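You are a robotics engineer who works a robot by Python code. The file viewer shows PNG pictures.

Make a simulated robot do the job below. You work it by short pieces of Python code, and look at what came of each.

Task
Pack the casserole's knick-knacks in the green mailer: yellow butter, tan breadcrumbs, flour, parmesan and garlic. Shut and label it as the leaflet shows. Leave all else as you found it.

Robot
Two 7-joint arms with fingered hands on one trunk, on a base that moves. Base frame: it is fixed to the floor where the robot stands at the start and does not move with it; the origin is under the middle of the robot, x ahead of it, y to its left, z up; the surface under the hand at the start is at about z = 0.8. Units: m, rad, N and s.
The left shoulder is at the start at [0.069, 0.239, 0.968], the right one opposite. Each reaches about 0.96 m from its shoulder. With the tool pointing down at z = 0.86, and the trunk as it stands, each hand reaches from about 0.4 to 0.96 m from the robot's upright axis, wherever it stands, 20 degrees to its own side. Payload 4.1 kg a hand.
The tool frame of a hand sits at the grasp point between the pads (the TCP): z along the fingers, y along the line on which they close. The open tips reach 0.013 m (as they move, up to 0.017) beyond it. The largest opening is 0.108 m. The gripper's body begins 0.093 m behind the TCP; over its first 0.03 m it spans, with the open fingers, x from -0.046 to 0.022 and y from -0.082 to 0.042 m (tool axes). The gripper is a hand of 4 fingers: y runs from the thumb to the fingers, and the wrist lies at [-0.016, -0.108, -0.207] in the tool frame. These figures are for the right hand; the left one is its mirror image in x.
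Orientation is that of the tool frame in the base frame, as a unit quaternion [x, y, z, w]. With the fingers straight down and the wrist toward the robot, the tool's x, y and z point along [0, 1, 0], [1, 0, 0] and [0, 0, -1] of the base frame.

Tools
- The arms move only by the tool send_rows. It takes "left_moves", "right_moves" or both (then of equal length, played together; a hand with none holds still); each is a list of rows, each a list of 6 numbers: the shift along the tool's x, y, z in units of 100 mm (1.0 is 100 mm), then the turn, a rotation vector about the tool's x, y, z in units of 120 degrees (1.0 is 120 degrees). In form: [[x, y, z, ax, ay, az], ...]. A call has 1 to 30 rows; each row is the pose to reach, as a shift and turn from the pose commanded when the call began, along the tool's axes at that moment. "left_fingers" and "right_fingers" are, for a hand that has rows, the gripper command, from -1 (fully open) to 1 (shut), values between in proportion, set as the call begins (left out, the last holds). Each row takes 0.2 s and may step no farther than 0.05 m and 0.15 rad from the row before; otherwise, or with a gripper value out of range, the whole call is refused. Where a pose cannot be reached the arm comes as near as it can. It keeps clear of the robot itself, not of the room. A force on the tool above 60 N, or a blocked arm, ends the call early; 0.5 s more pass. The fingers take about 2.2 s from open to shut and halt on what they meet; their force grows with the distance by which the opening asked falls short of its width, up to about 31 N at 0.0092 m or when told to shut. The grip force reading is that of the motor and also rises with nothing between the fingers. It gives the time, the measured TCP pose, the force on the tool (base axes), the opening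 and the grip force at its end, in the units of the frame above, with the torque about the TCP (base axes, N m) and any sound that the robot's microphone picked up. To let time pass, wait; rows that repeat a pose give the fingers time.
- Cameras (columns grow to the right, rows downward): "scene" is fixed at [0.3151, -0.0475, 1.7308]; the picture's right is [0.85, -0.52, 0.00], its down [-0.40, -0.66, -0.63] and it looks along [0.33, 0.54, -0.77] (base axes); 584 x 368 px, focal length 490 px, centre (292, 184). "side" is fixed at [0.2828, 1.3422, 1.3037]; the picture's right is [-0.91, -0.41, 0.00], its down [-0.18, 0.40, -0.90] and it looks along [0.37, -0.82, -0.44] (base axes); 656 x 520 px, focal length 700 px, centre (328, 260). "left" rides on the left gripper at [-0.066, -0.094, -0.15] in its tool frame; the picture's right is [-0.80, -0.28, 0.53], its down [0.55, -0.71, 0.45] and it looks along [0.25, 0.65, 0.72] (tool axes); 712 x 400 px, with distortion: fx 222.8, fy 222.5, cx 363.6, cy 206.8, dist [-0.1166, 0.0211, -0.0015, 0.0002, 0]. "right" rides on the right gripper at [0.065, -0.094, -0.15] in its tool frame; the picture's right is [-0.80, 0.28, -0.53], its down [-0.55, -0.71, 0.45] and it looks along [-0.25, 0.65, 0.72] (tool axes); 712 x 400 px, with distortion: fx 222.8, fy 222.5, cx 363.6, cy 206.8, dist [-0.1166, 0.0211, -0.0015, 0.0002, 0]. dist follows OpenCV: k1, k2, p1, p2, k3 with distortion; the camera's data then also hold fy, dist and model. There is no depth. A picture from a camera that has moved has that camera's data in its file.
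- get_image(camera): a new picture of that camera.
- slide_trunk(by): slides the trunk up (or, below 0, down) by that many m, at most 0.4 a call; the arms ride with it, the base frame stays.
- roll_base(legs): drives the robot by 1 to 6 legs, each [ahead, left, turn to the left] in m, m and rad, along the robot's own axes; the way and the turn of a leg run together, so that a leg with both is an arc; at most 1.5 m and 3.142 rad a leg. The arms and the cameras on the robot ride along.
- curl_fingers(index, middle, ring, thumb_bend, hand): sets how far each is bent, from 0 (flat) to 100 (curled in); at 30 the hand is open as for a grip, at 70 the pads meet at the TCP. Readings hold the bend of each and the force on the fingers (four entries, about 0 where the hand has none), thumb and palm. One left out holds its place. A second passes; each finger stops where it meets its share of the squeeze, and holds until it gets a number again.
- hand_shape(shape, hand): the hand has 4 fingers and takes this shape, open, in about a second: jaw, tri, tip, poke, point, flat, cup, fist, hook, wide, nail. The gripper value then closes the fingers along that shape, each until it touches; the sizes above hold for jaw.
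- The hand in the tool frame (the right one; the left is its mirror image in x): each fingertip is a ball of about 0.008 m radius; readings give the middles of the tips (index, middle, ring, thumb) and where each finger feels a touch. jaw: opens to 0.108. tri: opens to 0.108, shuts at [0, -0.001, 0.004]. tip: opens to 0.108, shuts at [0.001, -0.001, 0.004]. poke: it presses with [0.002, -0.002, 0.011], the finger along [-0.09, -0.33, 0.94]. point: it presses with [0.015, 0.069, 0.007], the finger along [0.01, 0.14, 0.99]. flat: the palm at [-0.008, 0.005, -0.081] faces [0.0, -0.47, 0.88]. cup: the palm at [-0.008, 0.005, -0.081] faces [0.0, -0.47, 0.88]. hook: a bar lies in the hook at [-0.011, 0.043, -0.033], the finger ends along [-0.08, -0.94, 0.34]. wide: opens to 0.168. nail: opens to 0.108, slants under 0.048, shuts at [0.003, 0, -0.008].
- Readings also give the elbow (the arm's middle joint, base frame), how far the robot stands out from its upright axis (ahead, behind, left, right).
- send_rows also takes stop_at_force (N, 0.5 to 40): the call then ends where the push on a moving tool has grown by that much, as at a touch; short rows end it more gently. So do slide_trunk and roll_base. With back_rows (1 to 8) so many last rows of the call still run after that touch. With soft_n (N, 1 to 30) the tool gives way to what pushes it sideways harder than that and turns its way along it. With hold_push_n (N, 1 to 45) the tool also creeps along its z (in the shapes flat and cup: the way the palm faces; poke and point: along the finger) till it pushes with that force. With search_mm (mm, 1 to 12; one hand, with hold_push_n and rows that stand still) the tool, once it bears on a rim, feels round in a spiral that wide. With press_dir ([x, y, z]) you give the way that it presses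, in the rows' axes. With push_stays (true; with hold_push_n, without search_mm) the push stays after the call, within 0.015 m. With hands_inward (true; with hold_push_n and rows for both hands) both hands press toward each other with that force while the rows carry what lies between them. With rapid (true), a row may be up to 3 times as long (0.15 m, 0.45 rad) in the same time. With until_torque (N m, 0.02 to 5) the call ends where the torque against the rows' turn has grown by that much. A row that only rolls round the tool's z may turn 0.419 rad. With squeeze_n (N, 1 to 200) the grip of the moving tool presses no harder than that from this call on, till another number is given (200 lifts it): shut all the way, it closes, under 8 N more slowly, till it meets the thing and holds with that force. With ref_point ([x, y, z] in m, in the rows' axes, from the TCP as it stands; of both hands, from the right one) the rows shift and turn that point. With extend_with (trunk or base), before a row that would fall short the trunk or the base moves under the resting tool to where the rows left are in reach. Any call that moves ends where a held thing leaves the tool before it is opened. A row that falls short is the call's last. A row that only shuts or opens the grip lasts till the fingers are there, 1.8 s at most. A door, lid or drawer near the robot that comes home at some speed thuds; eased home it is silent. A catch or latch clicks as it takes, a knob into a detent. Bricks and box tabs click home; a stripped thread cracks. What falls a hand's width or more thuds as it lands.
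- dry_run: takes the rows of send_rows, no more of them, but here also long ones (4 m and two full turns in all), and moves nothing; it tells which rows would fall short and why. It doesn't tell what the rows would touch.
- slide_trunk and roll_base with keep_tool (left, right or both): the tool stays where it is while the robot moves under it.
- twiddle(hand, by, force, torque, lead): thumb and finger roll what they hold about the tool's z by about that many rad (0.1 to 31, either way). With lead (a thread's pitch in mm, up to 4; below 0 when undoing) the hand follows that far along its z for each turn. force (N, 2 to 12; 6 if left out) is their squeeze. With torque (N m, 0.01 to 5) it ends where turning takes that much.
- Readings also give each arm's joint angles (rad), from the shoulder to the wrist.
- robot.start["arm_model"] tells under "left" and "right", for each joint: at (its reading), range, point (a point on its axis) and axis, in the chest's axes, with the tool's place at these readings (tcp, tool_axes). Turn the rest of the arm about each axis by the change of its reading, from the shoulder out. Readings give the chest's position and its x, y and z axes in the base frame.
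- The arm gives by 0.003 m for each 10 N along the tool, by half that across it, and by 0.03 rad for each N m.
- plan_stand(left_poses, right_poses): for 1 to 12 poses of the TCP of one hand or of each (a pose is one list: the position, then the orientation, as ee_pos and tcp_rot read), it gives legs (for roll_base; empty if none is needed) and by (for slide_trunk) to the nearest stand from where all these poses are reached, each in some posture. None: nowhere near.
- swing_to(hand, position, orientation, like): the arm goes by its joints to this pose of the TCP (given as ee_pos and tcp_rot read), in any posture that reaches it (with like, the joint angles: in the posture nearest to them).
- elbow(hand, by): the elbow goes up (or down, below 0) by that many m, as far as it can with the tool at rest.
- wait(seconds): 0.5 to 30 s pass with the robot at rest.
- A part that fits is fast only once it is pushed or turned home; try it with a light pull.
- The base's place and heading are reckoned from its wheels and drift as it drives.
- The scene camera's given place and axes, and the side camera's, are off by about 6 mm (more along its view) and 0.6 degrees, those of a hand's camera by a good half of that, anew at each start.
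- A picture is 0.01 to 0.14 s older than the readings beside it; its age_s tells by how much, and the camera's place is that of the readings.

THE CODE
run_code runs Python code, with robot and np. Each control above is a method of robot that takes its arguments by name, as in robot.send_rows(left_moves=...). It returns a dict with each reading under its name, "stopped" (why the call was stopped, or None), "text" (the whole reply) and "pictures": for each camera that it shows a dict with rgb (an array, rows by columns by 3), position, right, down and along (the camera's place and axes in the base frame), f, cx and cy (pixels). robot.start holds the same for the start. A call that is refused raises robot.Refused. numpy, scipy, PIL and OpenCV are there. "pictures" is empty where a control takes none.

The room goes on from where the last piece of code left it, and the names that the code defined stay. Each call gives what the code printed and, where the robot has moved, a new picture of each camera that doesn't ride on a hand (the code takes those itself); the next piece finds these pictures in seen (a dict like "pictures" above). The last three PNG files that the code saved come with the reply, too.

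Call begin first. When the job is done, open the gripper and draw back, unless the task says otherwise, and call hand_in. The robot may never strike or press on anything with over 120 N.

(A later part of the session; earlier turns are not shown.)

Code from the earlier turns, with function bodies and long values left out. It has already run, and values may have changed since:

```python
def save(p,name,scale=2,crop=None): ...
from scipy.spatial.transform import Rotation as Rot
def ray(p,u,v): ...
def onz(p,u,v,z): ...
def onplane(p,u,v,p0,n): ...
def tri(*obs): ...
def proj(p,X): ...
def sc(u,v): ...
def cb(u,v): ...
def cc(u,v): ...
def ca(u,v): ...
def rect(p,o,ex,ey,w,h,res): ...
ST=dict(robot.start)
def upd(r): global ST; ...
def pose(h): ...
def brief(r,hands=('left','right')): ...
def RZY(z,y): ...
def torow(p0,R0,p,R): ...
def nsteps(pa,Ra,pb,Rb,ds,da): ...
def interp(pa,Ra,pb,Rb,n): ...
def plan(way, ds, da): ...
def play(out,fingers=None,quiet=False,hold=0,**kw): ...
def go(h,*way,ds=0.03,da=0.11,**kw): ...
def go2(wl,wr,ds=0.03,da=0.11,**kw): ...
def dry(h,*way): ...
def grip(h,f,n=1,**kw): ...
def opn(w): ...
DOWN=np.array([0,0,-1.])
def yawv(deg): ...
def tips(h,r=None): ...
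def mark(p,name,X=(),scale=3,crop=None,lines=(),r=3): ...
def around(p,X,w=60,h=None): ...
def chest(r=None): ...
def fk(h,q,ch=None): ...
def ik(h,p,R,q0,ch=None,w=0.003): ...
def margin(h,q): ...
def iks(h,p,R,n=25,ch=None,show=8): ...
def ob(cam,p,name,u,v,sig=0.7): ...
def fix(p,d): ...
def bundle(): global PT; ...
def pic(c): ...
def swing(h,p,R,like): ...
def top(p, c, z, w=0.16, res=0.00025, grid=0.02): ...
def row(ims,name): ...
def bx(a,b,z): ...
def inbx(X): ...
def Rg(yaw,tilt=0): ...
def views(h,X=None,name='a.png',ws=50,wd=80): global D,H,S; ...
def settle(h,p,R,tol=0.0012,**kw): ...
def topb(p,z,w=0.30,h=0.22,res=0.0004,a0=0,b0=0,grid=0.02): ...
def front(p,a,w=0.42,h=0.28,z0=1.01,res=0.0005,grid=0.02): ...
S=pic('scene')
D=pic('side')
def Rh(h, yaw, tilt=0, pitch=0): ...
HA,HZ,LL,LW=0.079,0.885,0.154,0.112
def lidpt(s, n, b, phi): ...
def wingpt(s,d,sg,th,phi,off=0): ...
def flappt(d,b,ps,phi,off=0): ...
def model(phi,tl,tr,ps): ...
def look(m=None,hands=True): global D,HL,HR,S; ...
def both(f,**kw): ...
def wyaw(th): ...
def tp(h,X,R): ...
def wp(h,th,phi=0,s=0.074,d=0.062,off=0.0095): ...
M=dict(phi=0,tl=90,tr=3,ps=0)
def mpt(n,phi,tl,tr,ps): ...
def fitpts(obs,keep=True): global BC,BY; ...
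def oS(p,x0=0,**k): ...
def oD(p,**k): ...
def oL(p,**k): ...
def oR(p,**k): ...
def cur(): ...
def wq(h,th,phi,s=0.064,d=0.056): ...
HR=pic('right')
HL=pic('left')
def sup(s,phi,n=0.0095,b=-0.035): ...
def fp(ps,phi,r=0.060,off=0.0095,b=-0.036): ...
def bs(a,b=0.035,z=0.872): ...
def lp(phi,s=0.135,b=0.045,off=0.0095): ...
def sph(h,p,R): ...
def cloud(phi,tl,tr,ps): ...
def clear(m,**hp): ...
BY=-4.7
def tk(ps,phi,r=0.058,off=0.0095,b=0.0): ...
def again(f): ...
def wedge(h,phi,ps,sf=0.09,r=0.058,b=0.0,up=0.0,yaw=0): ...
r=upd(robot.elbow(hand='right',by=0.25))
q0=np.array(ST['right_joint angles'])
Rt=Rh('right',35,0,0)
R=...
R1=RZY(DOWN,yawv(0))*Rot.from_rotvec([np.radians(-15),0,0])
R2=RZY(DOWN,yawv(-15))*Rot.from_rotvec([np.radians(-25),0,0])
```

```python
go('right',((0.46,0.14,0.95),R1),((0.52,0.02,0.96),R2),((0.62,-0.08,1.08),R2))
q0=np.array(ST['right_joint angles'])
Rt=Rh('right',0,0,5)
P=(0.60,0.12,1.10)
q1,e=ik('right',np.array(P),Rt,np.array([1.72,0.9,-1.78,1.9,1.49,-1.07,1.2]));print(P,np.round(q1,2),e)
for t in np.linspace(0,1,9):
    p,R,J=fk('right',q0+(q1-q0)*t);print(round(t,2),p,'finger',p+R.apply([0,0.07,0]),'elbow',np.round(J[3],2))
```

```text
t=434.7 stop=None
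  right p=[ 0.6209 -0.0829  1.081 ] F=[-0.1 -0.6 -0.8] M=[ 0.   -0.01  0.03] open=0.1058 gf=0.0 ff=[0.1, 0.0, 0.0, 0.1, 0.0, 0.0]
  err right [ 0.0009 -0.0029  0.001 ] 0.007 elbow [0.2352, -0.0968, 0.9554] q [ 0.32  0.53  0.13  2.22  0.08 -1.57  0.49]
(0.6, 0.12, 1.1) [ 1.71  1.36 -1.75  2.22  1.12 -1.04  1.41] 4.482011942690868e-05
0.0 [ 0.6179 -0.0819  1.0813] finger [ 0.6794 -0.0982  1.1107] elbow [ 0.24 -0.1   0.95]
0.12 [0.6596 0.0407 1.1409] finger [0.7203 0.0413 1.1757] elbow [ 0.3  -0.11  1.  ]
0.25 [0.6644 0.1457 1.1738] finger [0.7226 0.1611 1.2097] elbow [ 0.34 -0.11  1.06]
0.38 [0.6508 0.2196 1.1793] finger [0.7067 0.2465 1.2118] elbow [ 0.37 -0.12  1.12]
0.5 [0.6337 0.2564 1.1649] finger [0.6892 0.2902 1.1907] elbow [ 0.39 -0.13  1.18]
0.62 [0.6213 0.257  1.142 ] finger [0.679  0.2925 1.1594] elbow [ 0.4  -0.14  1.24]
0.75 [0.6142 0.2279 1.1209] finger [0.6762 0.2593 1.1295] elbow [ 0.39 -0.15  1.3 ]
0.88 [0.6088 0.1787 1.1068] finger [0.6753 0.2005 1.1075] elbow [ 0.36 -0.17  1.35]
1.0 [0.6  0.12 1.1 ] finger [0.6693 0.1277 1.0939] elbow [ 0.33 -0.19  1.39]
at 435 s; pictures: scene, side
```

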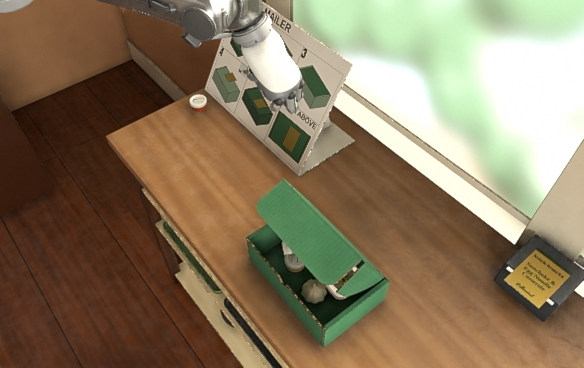

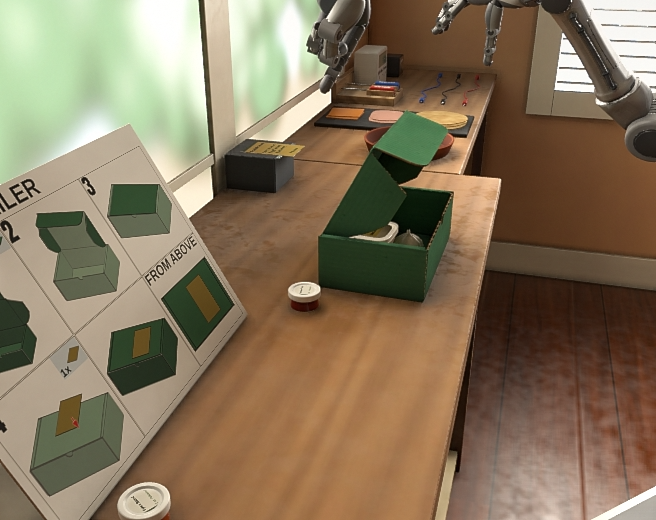

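```python
swing('right',(0.62,0.05,1.12),Rt,[1.6,1.2,-1.6,2.0,1.2,-1.05,1.3])
p,R,w=wedge('right',28,83,sf=0.095,r=0.054,up=0.085);print(p,w)
p2,R2,w=wedge('right',28,83,sf=0.095,r=0.054,up=0.0);print(p2,w)
dry('right',(p+[0,-0.1,0.03],R),(p,R),(p2,R),wedge('right',40,108,0.095,0.054)[:2],wedge('right',66,108,0.095,0.054)[:2])
```

```text
ik [ 1.61  1.48 -1.6   2.14  1.23 -1.04  1.16] 1.2918577210557702e-05
t=438.3 stop=None
  right p=[0.6195 0.0499 1.1187] F=[-0.2  0.   0.7] M=[ 0.01 -0.02 -0.02] open=0.1058 gf=0.1 ff=[0.0, 0.0, 0.0, 0.0, 0.0, 0.0]
[1.555, 1.491, -1.536, 2.149, 1.232, -1.065, 1.154] [0.2908, -0.2238, 1.3758]
[0.6407 0.3652 1.0732] 0.08127821250036864
[0.6084 0.3616 0.9947] 0.08127821250036864
every row is in reach
right fingertips at the last pose, as now bent (base frame): [[0.623, 0.371, 0.942], [0.626, 0.353, 0.942], [0.627, 0.335, 0.945], [0.516, 0.344, 0.888]]
at 438 s; pictures: scene, side
```

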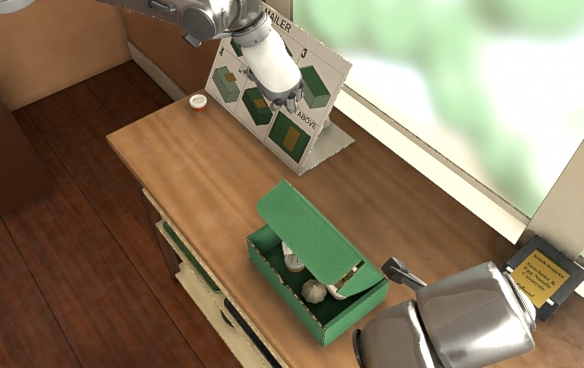

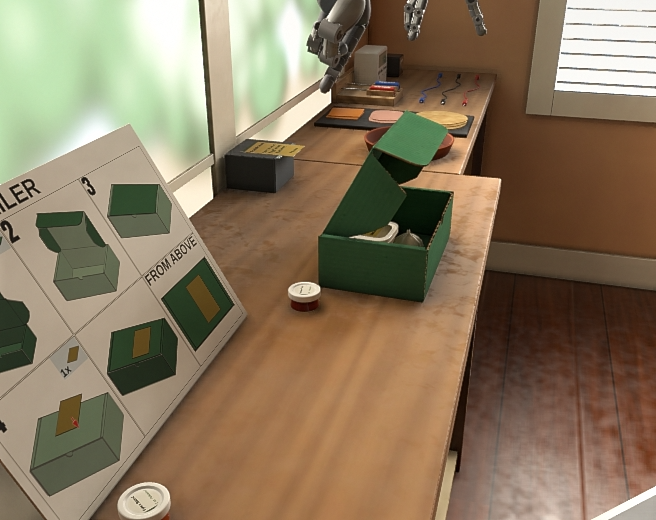

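```python
go('right',(p+[0,-0.12,0.03],R),(p,R))
go('right',(p2,R),ds=0.015,stop_at_force=3)
def rel(h,phi=None):
    phi=M['phi'] if phi is None else phi
    f=np.radians(phi);o=[]
    for X in tips(h):
        a,b,z=inbx(X);a-=HA;z-=HZ
        o.append((-a*np.sin(f)+z*np.cos(f),-a*np.cos(f)-z*np.sin(f),b))
    return np.round(o,4)
print(rel('right'))
def look(m=None,hands=True):
    global S,D,HL,HR
    S=pic('scene');D=pic('side');HL=pic('left');HR=pic('right');ln=model(*m) if m else ()
    T=np.r_[tips('left')[:1],tips('right')]
    row([mark(S,None,T,3.4,(210,110,460,368),ln),mark(D,None,T,3.3,(280,40,500,306),ln)],'a.png')
    if hands: mark(HL,'b.png',T,2.2,(200,0,712,400),ln);mark(HR,'c.png',T,2.2,(0,0,512,400),ln)
look(cur())
```

```text
t=441.9 stop=None
  right p=[0.643  0.3646 1.0742] F=[-0.1  0.4  0.3] M=[-0.02 -0.02  0.  ] open=0.1058 gf=0.0 ff=[0.0, 0.1, 0.0, 0.1, 0.1, 0.0]
  err right [ 0.0023 -0.0006  0.001 ] 0.003 elbow [0.4553, 0.0453, 1.3494] q [ 1.69  0.66 -1.52  1.58  1.52 -1.3   1.31]
t=445.8 stop=None
  right p=[0.6067 0.3627 0.9952] F=[-0.6  0.2  1.2] M=[-0.01  0.01  0.  ] open=0.1058 gf=0.0 ff=[0.1, 0.0, 0.0, 0.0, 0.1, 0.0]
  err right [-0.0017  0.0011  0.0005] 0.003 elbow [0.4566, 0.0343, 1.3114] q [ 1.59  0.66 -1.59  1.72  1.38 -1.22  1.46]
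[[ 0.086  -0.0155  0.0145]
 [ 0.0859 -0.0161 -0.0036]
 [ 0.087  -0.0183 -0.0218]
 [ 0.1814  0.0612 -0.0012]]
at 446 s; pictures: scene, side, a.png, b.png, c.png
```

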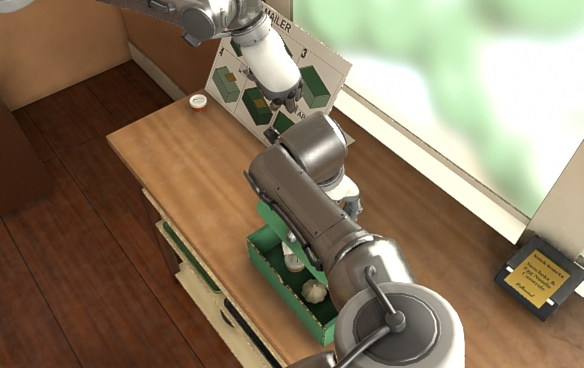

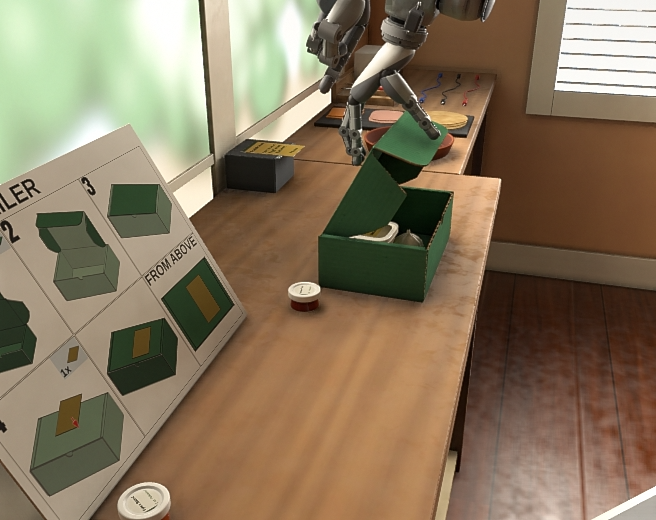

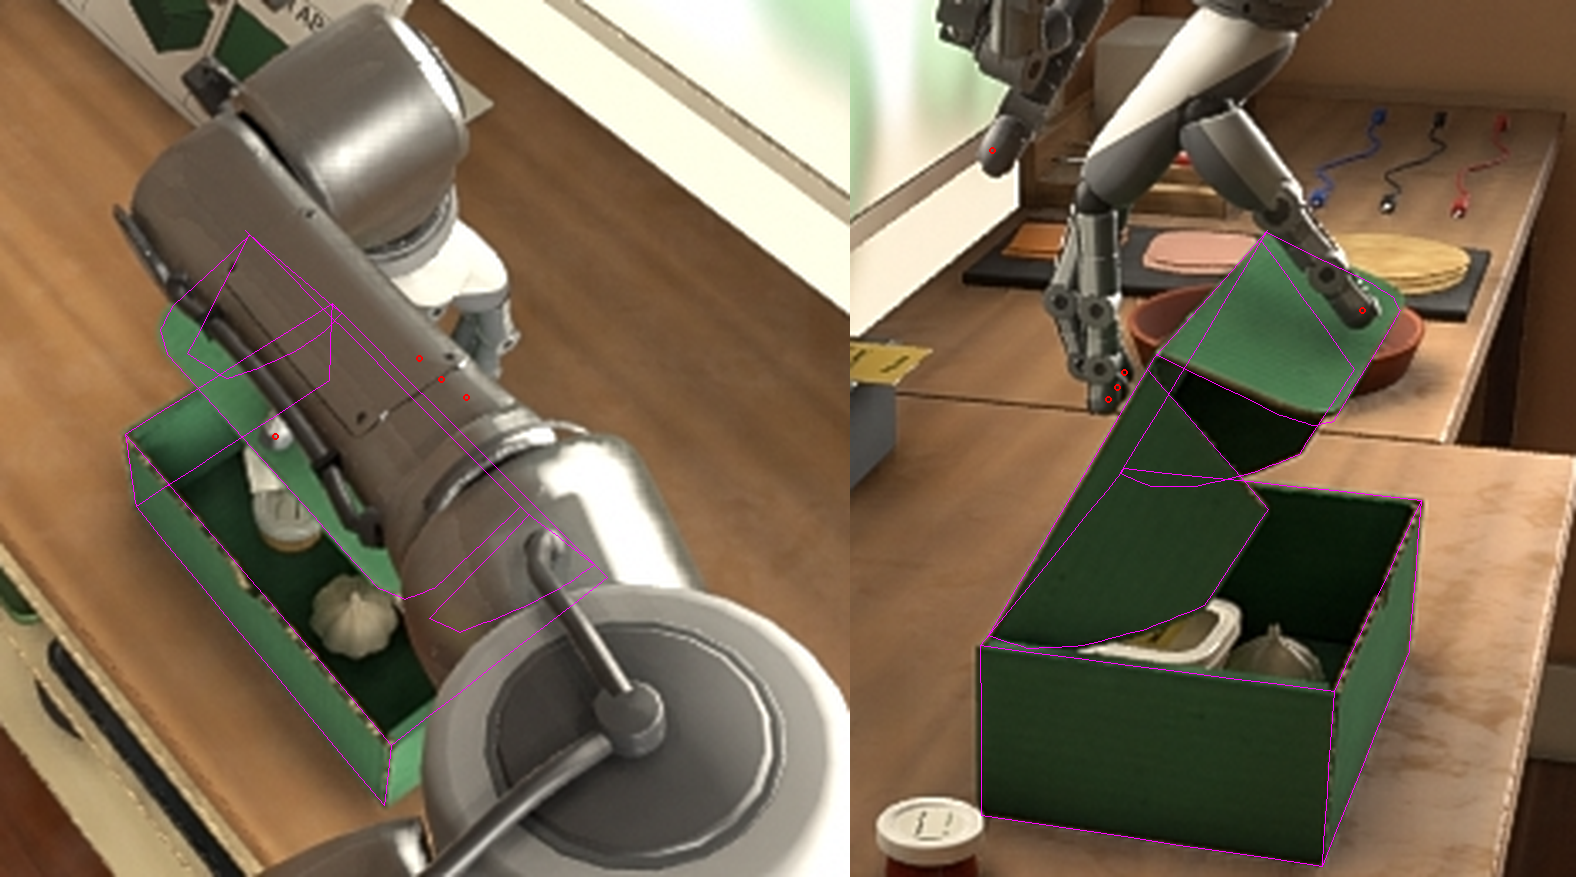

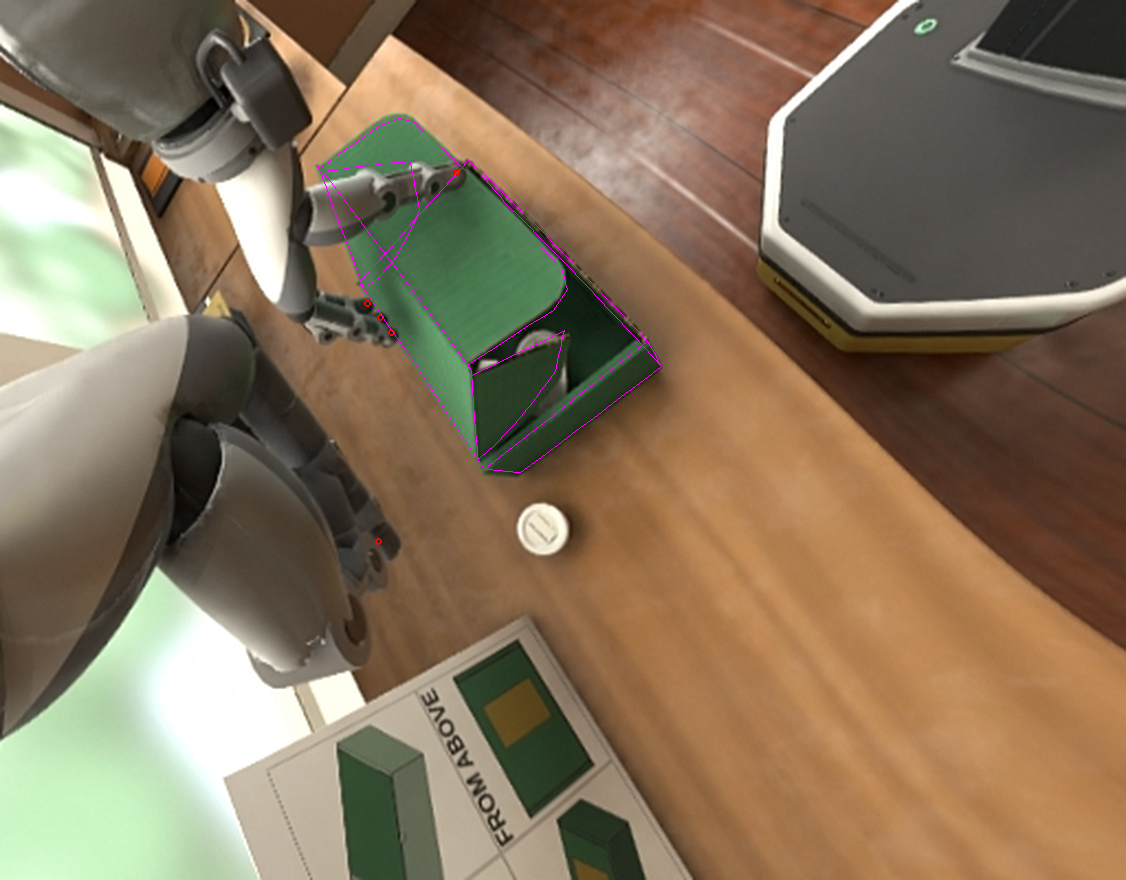

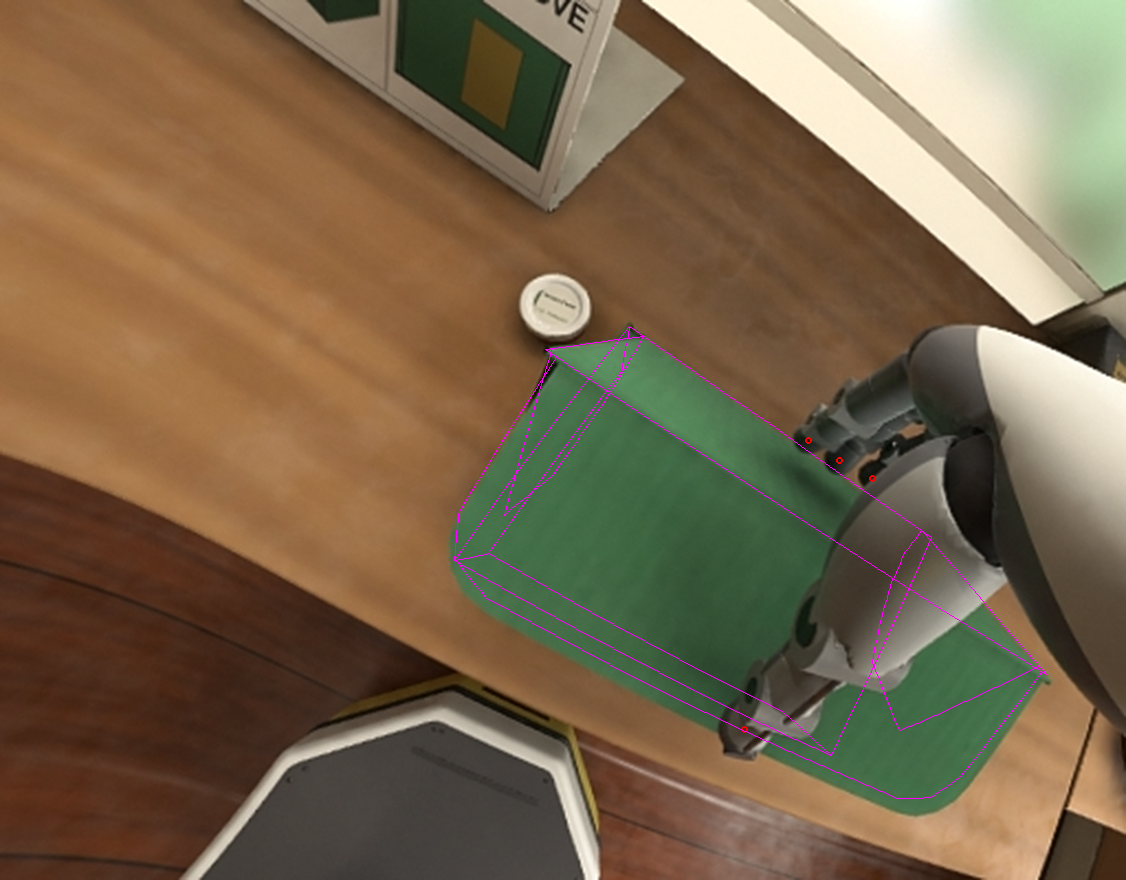

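```python
SF,RR=0.095,0.054
for phi,ps in [(28,81),(31,92),(35,101),(40,108)]:
    p,R,w=wedge('right',phi,ps,SF,RR)
    r=go('right',(p,R),ds=0.004,da=0.03,fingers=opn(w),hold=2,quiet=True,squeeze_n=14)
    print(phi,ps,round(w,4));brief(r,('right',));print(rel('right',phi))
    if r['stopped']: break
M['phi']=phi;M['ps']=ps
look(cur())
```

```text
28 81 0.0823
t=446.8 stop=None
  right p=[0.6092 0.3622 0.9951] F=[-0.6  0.1  0.7] M=[ 0.02 -0.04 -0.02] open=0.0887 gf=0.0 ff=[0.4, 0.0, 0.0, 0.1, 0.8, 0.1]
[[ 0.0954 -0.0073  0.0148]
 [ 0.094  -0.0085 -0.0041]
 [ 0.095  -0.0122 -0.0221]
 [ 0.1711  0.0522  0.0005]]
31 92 0.0762
t=448.7 stop=None
  right p=[0.6029 0.3605 0.9876] F=[0.5 0.9 1.2] M=[-0.02 -0.03 -0.01] open=0.0690 gf=1.0 ff=[0.9, 0.2, 0.1, 0.0, 0.8, 0.1]
[[ 0.1007 -0.0033  0.0134]
 [ 0.1003 -0.0046 -0.0053]
 [ 0.1066 -0.003  -0.022 ]
 [ 0.1626  0.0546 -0.0011]]
35 101 0.0706
t=450.6 stop=None
  right p=[0.5988 0.3606 0.9763] F=[-1.4  0.7  0.8] M=[-0.01  0.02 -0.01] open=0.0699 gf=0.1 ff=[0.0, 0.0, 0.1, 0.0, 2.0, 0.0]
[[ 0.0973 -0.0055  0.0145]
 [ 0.096  -0.0066 -0.0049]
 [ 0.1016 -0.0061 -0.0215]
 [ 0.156   0.0573  0.0003]]
40 108 0.0659
t=452.5 stop=None
  right p=[0.5939 0.359  0.9655] F=[-0.6  1.1  1.9] M=[0.   0.06 0.04] open=0.0653 gf=0.0 ff=[0.0, 0.0, 0.0, 0.1, 2.2, 0.0]
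[[ 0.0932 -0.0072  0.0133]
 [ 0.0943 -0.0084 -0.0056]
 [ 0.0966 -0.0118 -0.023 ]
 [ 0.1464  0.0535  0.0001]]
at 453 s; pictures: scene, side, a.png, b.png, c.png
```

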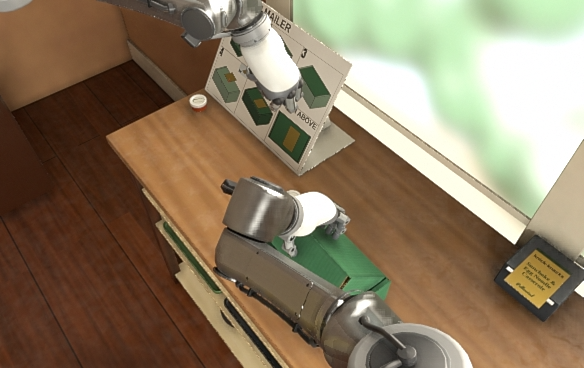

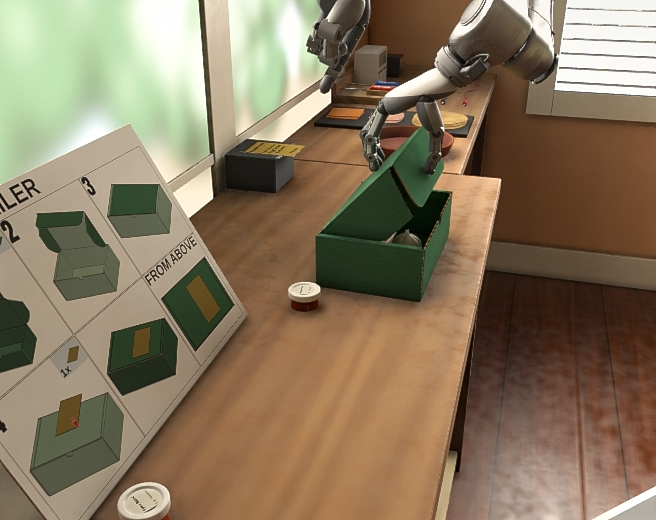

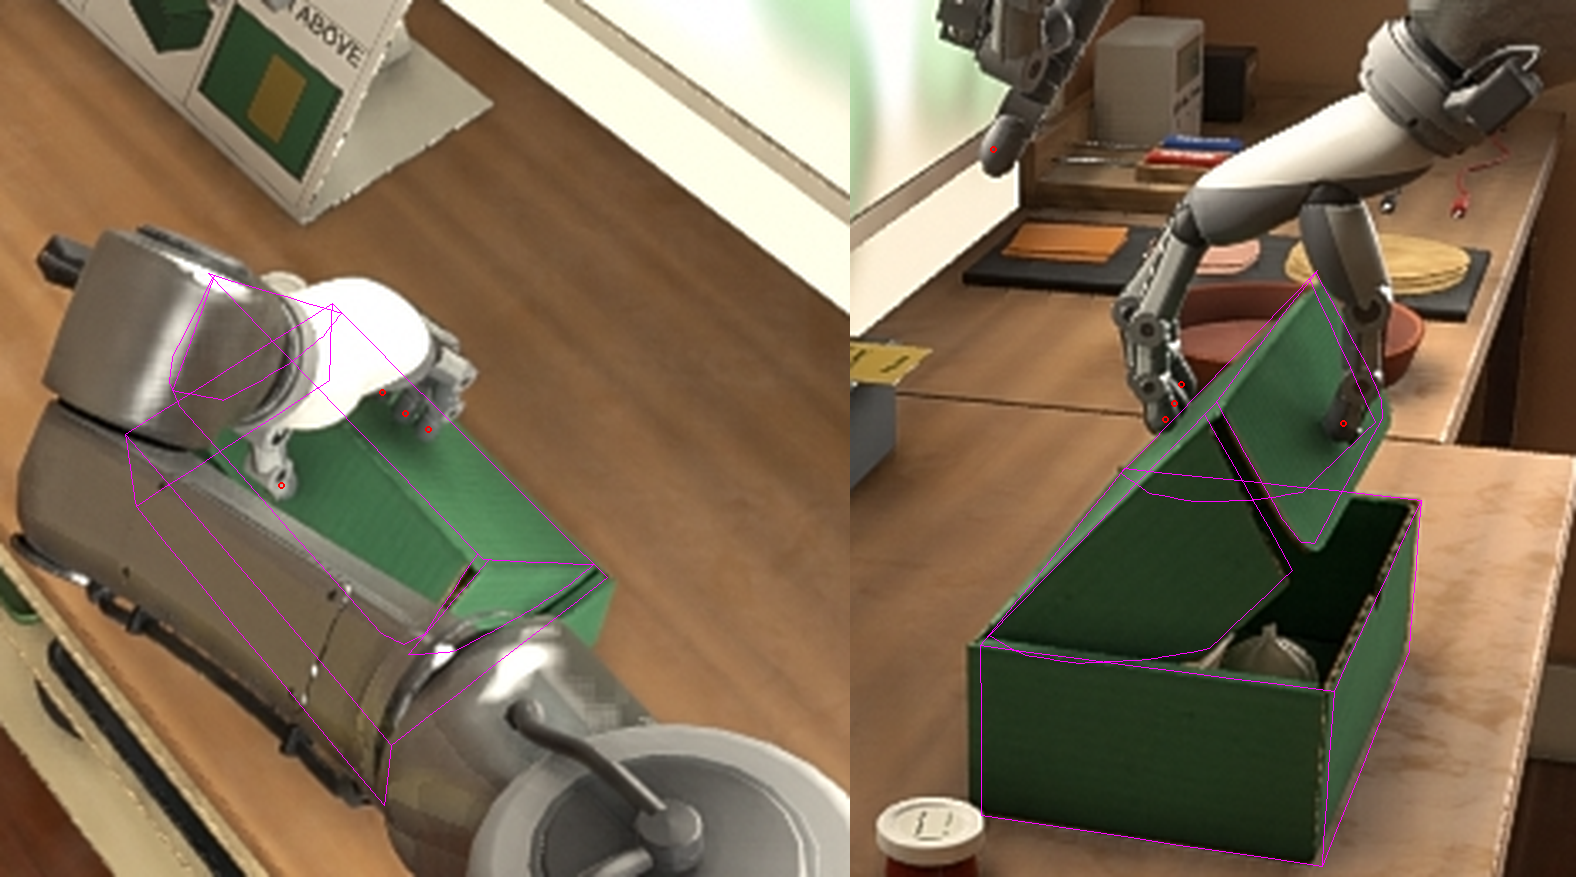

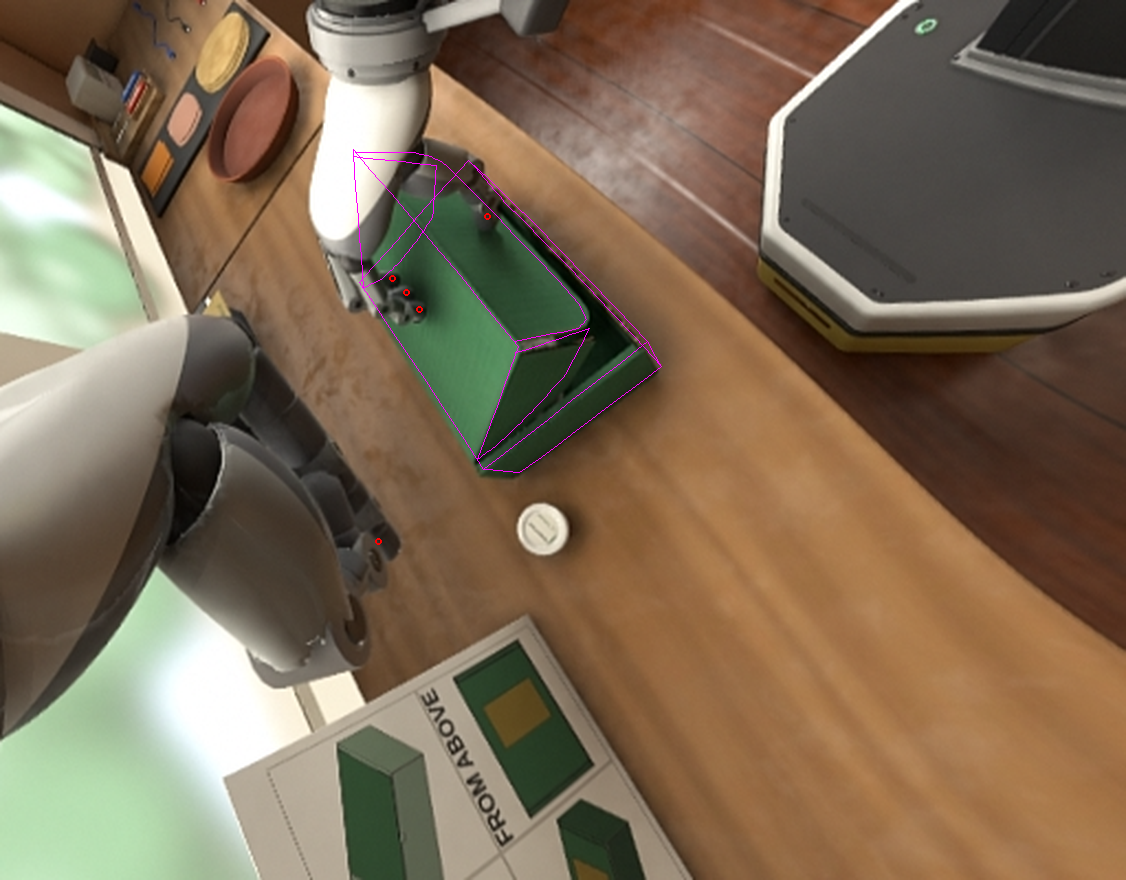

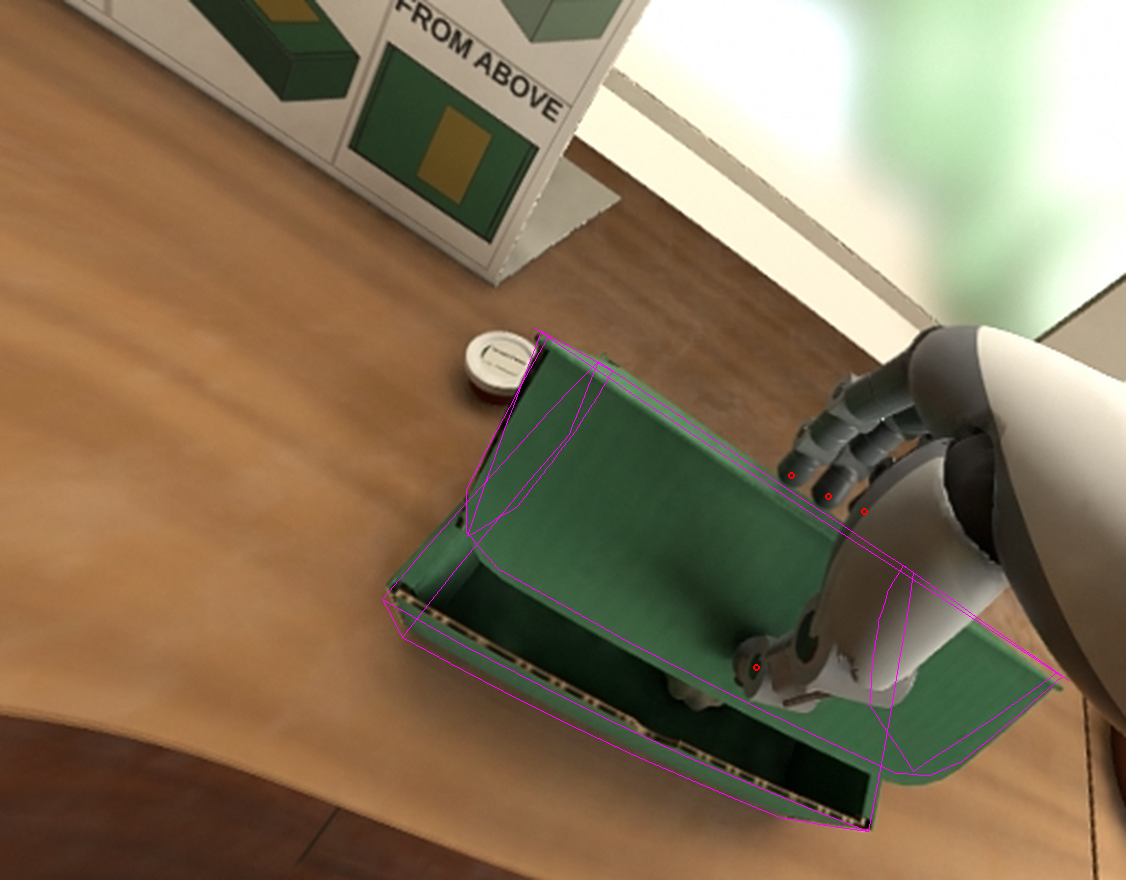

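```python
fitpts(oD(D,BLb=(968,813),FLb=(1313,864),FLt=(1325,693),BLt=(967,645),FRt=(1416,501),cL=(1217,413),cR=(1314,281))+oR(HR,cL=(541,337),cR=(1061,687),FLt=(388,592),FRt=(875,826))+oS(S,BRt=(612,577),cR=(480,565)))
print(rel('right'))
mark(D,'d.png',None,7,(340,100,480,240),model(*cur()))
```

```text
BC [0.6135 0.3563 0.    ] BY 6.0 {'phi': 42.0, 'tl': 96.7, 'tr': 96.5, 'ps': 108.0} res [1.2 0.3 0.9 1.2 0.5 0.9 2.2 2.2 0.9 1.5 2.2 0.6 0.5]
[[ 0.0953 -0.0078  0.0143]
 [ 0.0962 -0.0091 -0.0046]
 [ 0.0984 -0.0127 -0.022 ]
 [ 0.1505  0.051   0.0006]]
Traceback (most recent call last):
  File "code87", line 3, in <module>
    mark(D,'d.png',None,7,(340,100,480,240),model(*cur()))
    ~~~~^^^^^^^^^^^^^^^^^^^^^^^^^^^^^^^^^^^^^^^^^^^^^^^^^^
  File "code7", line 11, in mark
    for x in X:
             ^
TypeError: 'NoneType' object is not iterable
at 453 s; pictures: none, as the robot has not moved
```

```python
def wedge(h,phi,ps,sf=0.095,r=0.05,b=0.0,up=0.0,off=0.0075):
    T=flappt(r,b,ps,phi,off);F=lidpt(sf,-off,b,phi)
    y=(F-T);d=np.linalg.norm(y);y/=d
    z=np.cross(y,yawv(BY+90));z=z if z[2]<0 else -z
    R=RZY(z,y)
    p=(T+F)/2-R.apply([0.005*(1 if h=='left' else -1),0,0.003+up])
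    return p,R,d-0.016
p,R,w=wedge('right',45,110);print(p,w,p-pose('right')[0])
r=go('right',(p,R),ds=0.003,da=0.02,fingers=opn(w),hold=3,quiet=True);brief(r,('right',));print(rel('right',45))
if not r['stopped']:
    p,R,w=wedge('right',50,110)
    r=go('right',(p,R),ds=0.003,da=0.02,hold=2,quiet=True);brief(r,('right',));print(rel('right',50))
M['phi']=50;M['ps']=110
look(cur())
```

```text
[0.5925 0.3591 0.9576] 0.059169514136301685 [-0.0014  0.0001 -0.0079]
t=454.3 stop=None
  right p=[0.5936 0.3601 0.959 ] F=[-1.8 -0.5  3.9] M=[-0.01 -0.04 -0.03] open=0.0582 gf=0.4 ff=[0.8, 0.9, 0.4, 0.0, 2.2, 0.0]
[[ 0.0943 -0.0085  0.0144]
 [ 0.0956 -0.0084 -0.0046]
 [ 0.101  -0.0078 -0.0214]
 [ 0.1443  0.0484  0.0015]]
t=456.4 stop=None
  right p=[0.5846 0.3585 0.9488] F=[-0.7  0.4  3.1] M=[ 0.03 -0.06 -0.02] open=0.0596 gf=2.0 ff=[1.2, 1.4, 0.3, 0.0, 2.5, 0.0]
[[ 0.096  -0.0055  0.0145]
 [ 0.0953 -0.0062 -0.0051]
 [ 0.1015 -0.0059 -0.022 ]
 [ 0.1459  0.0512  0.0008]]
at 456 s; pictures: scene, side, a.png, b.png, c.png
```

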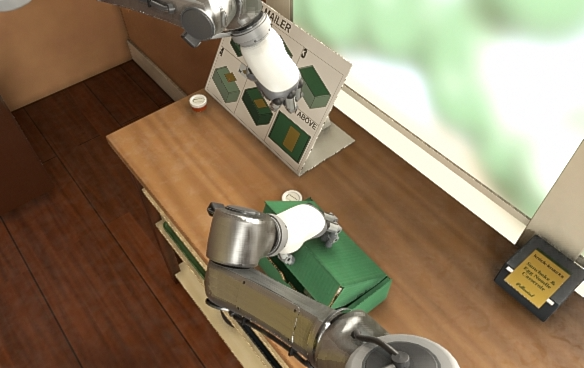

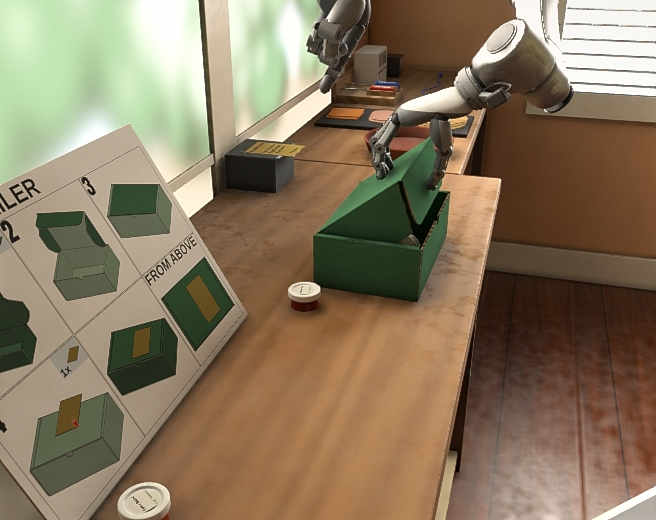

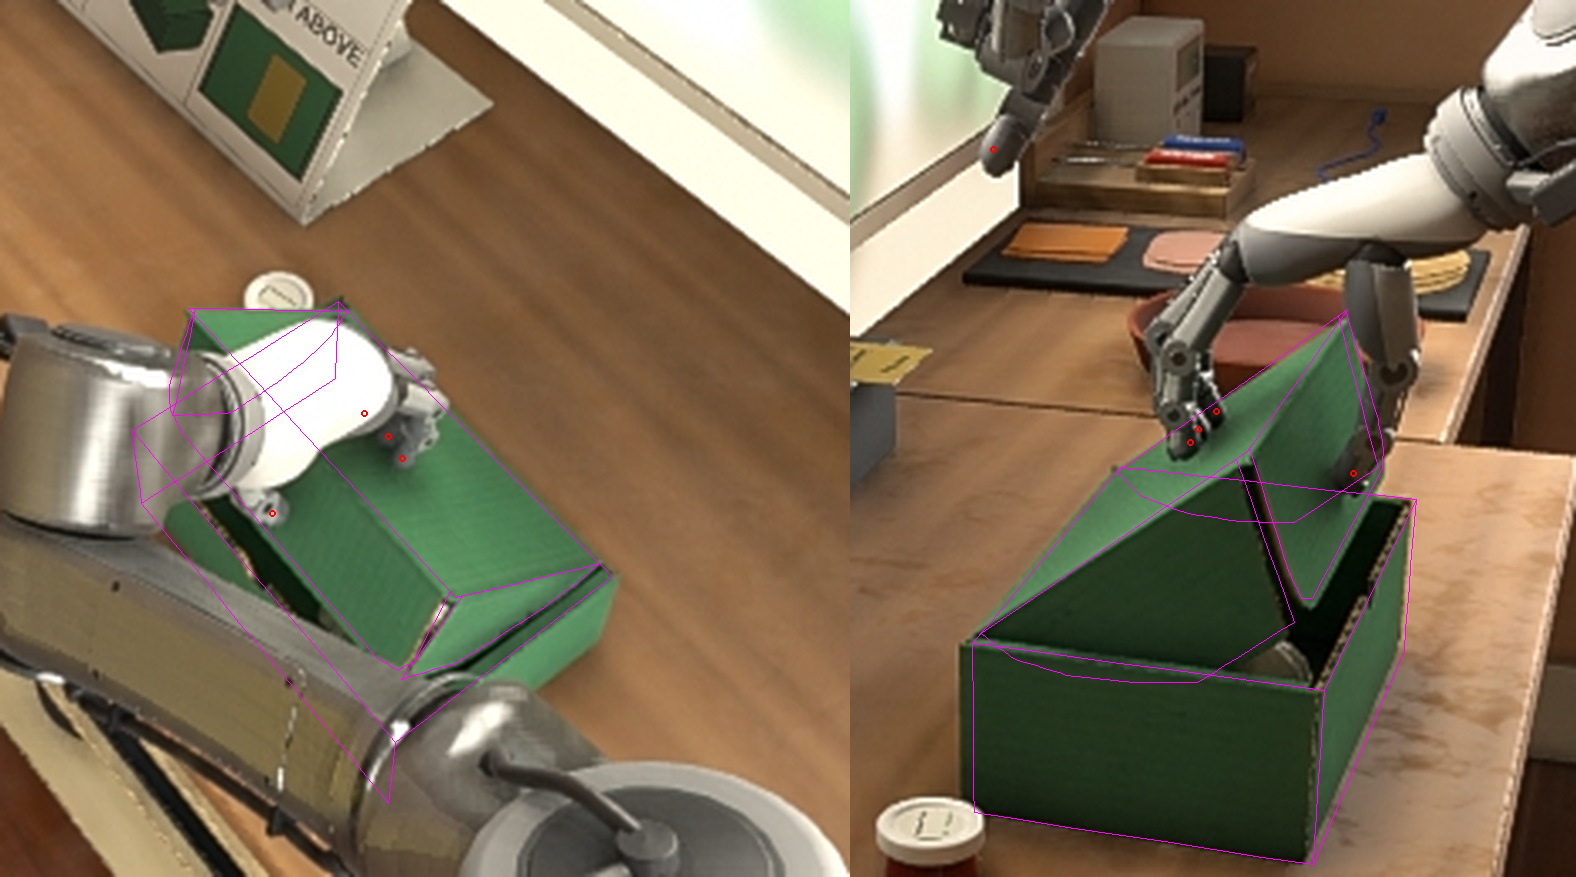

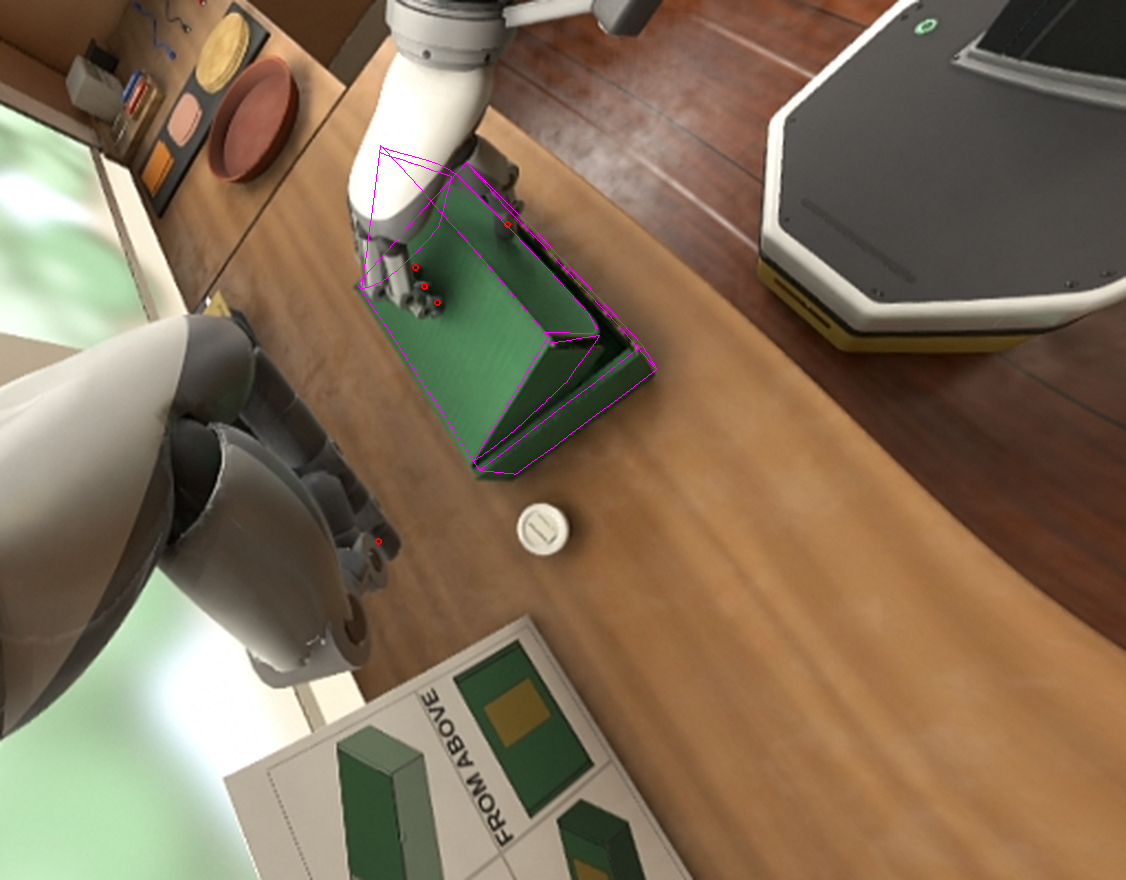

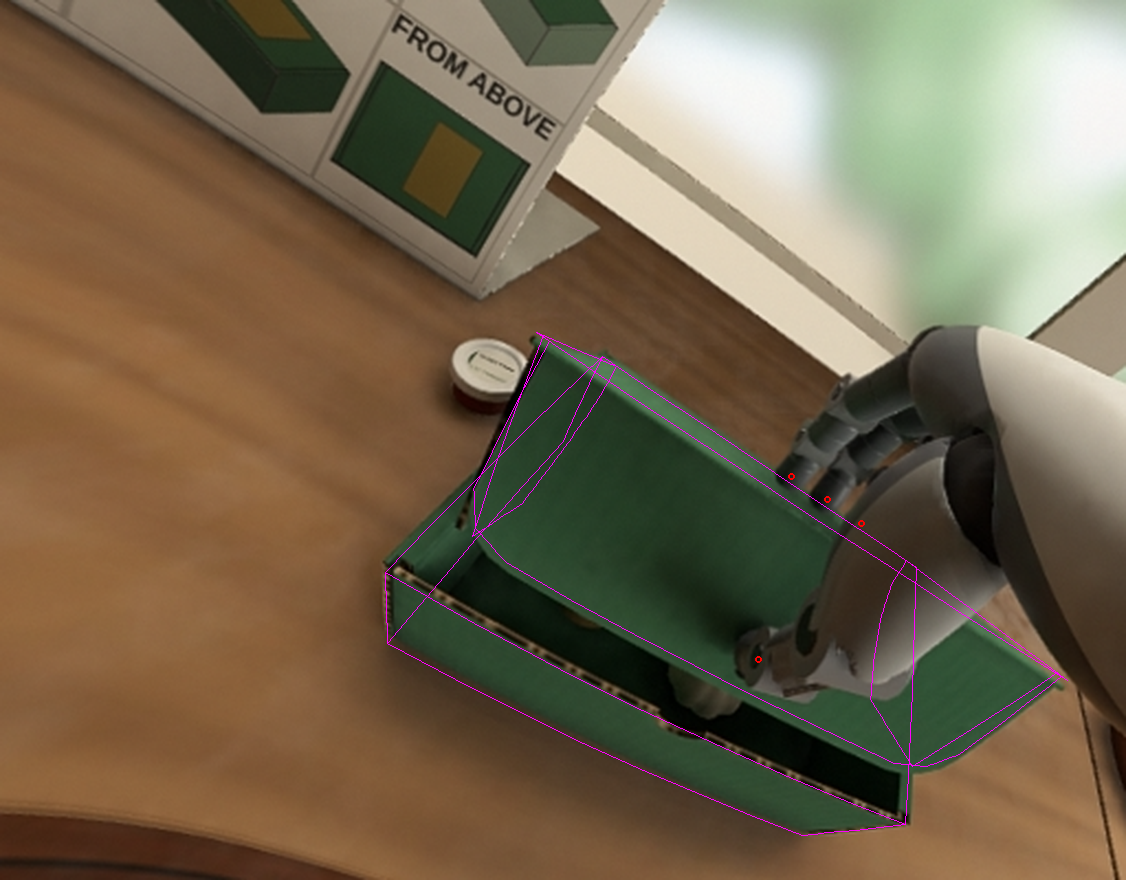

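```python
fitpts(oD(D,BLb=(962,812),FLb=(1306,863),FLt=(1318,691),BLt=(960,644),FRt=(1411,501),cL=(1247,459),cR=(1343,321))+oR(HR,cL=(535,338),cR=(1061,686),FLt=(386,566),FRt=(909,821))+oS(S,BRt=(617,575),cR=(452,603),cL=(192,313)))
print(rel('right'))
def arc(h,d):
    p,R=pose(h);Q=Rot.from_rotvec(-np.radians(d)*yawv(BY+90));H=bx(HA,0,HZ)
    return H+Q.apply(p-H),Q*R
p,R=arc('right',6);print(p,inbx(p))
r=go('right',(p,R),ds=0.003,da=0.02,hold=2,quiet=True);brief(r,('right',));M['phi']+=6;print(rel('right'))
look(cur())
```

```text
BC [0.6158 0.3567 0.    ] BY 5.6 {'phi': 51.5, 'tl': 96.7, 'tr': 96.5, 'ps': 110.0} res [1.3 0.4 0.4 1.4 0.8 0.3 2.3 0.7 0.7 2.1 1.7 0.3 0.7 1. ]
[[ 0.0977 -0.0064  0.0144]
 [ 0.0969 -0.0072 -0.0052]
 [ 0.103  -0.0072 -0.0221]
 [ 0.149   0.0489  0.0003]]
[0.5786 0.3579 0.937 ] [-0.0369  0.0049  0.937 ]
t=458.5 stop=None
  right p=[0.5812 0.3576 0.936 ] F=[-1.2 -0.6  3.7] M=[ 0.02 -0.07 -0.04] open=0.0593 gf=1.8 ff=[1.4, 1.7, 0.4, 0.0, 2.5, 0.0]
[[ 0.0955 -0.0065  0.0139]
 [ 0.0941 -0.0077 -0.0057]
 [ 0.1001 -0.0076 -0.0226]
 [ 0.1463  0.0483 -0.0003]]
at 458 s; pictures: scene, side, a.png, b.png, c.png
```

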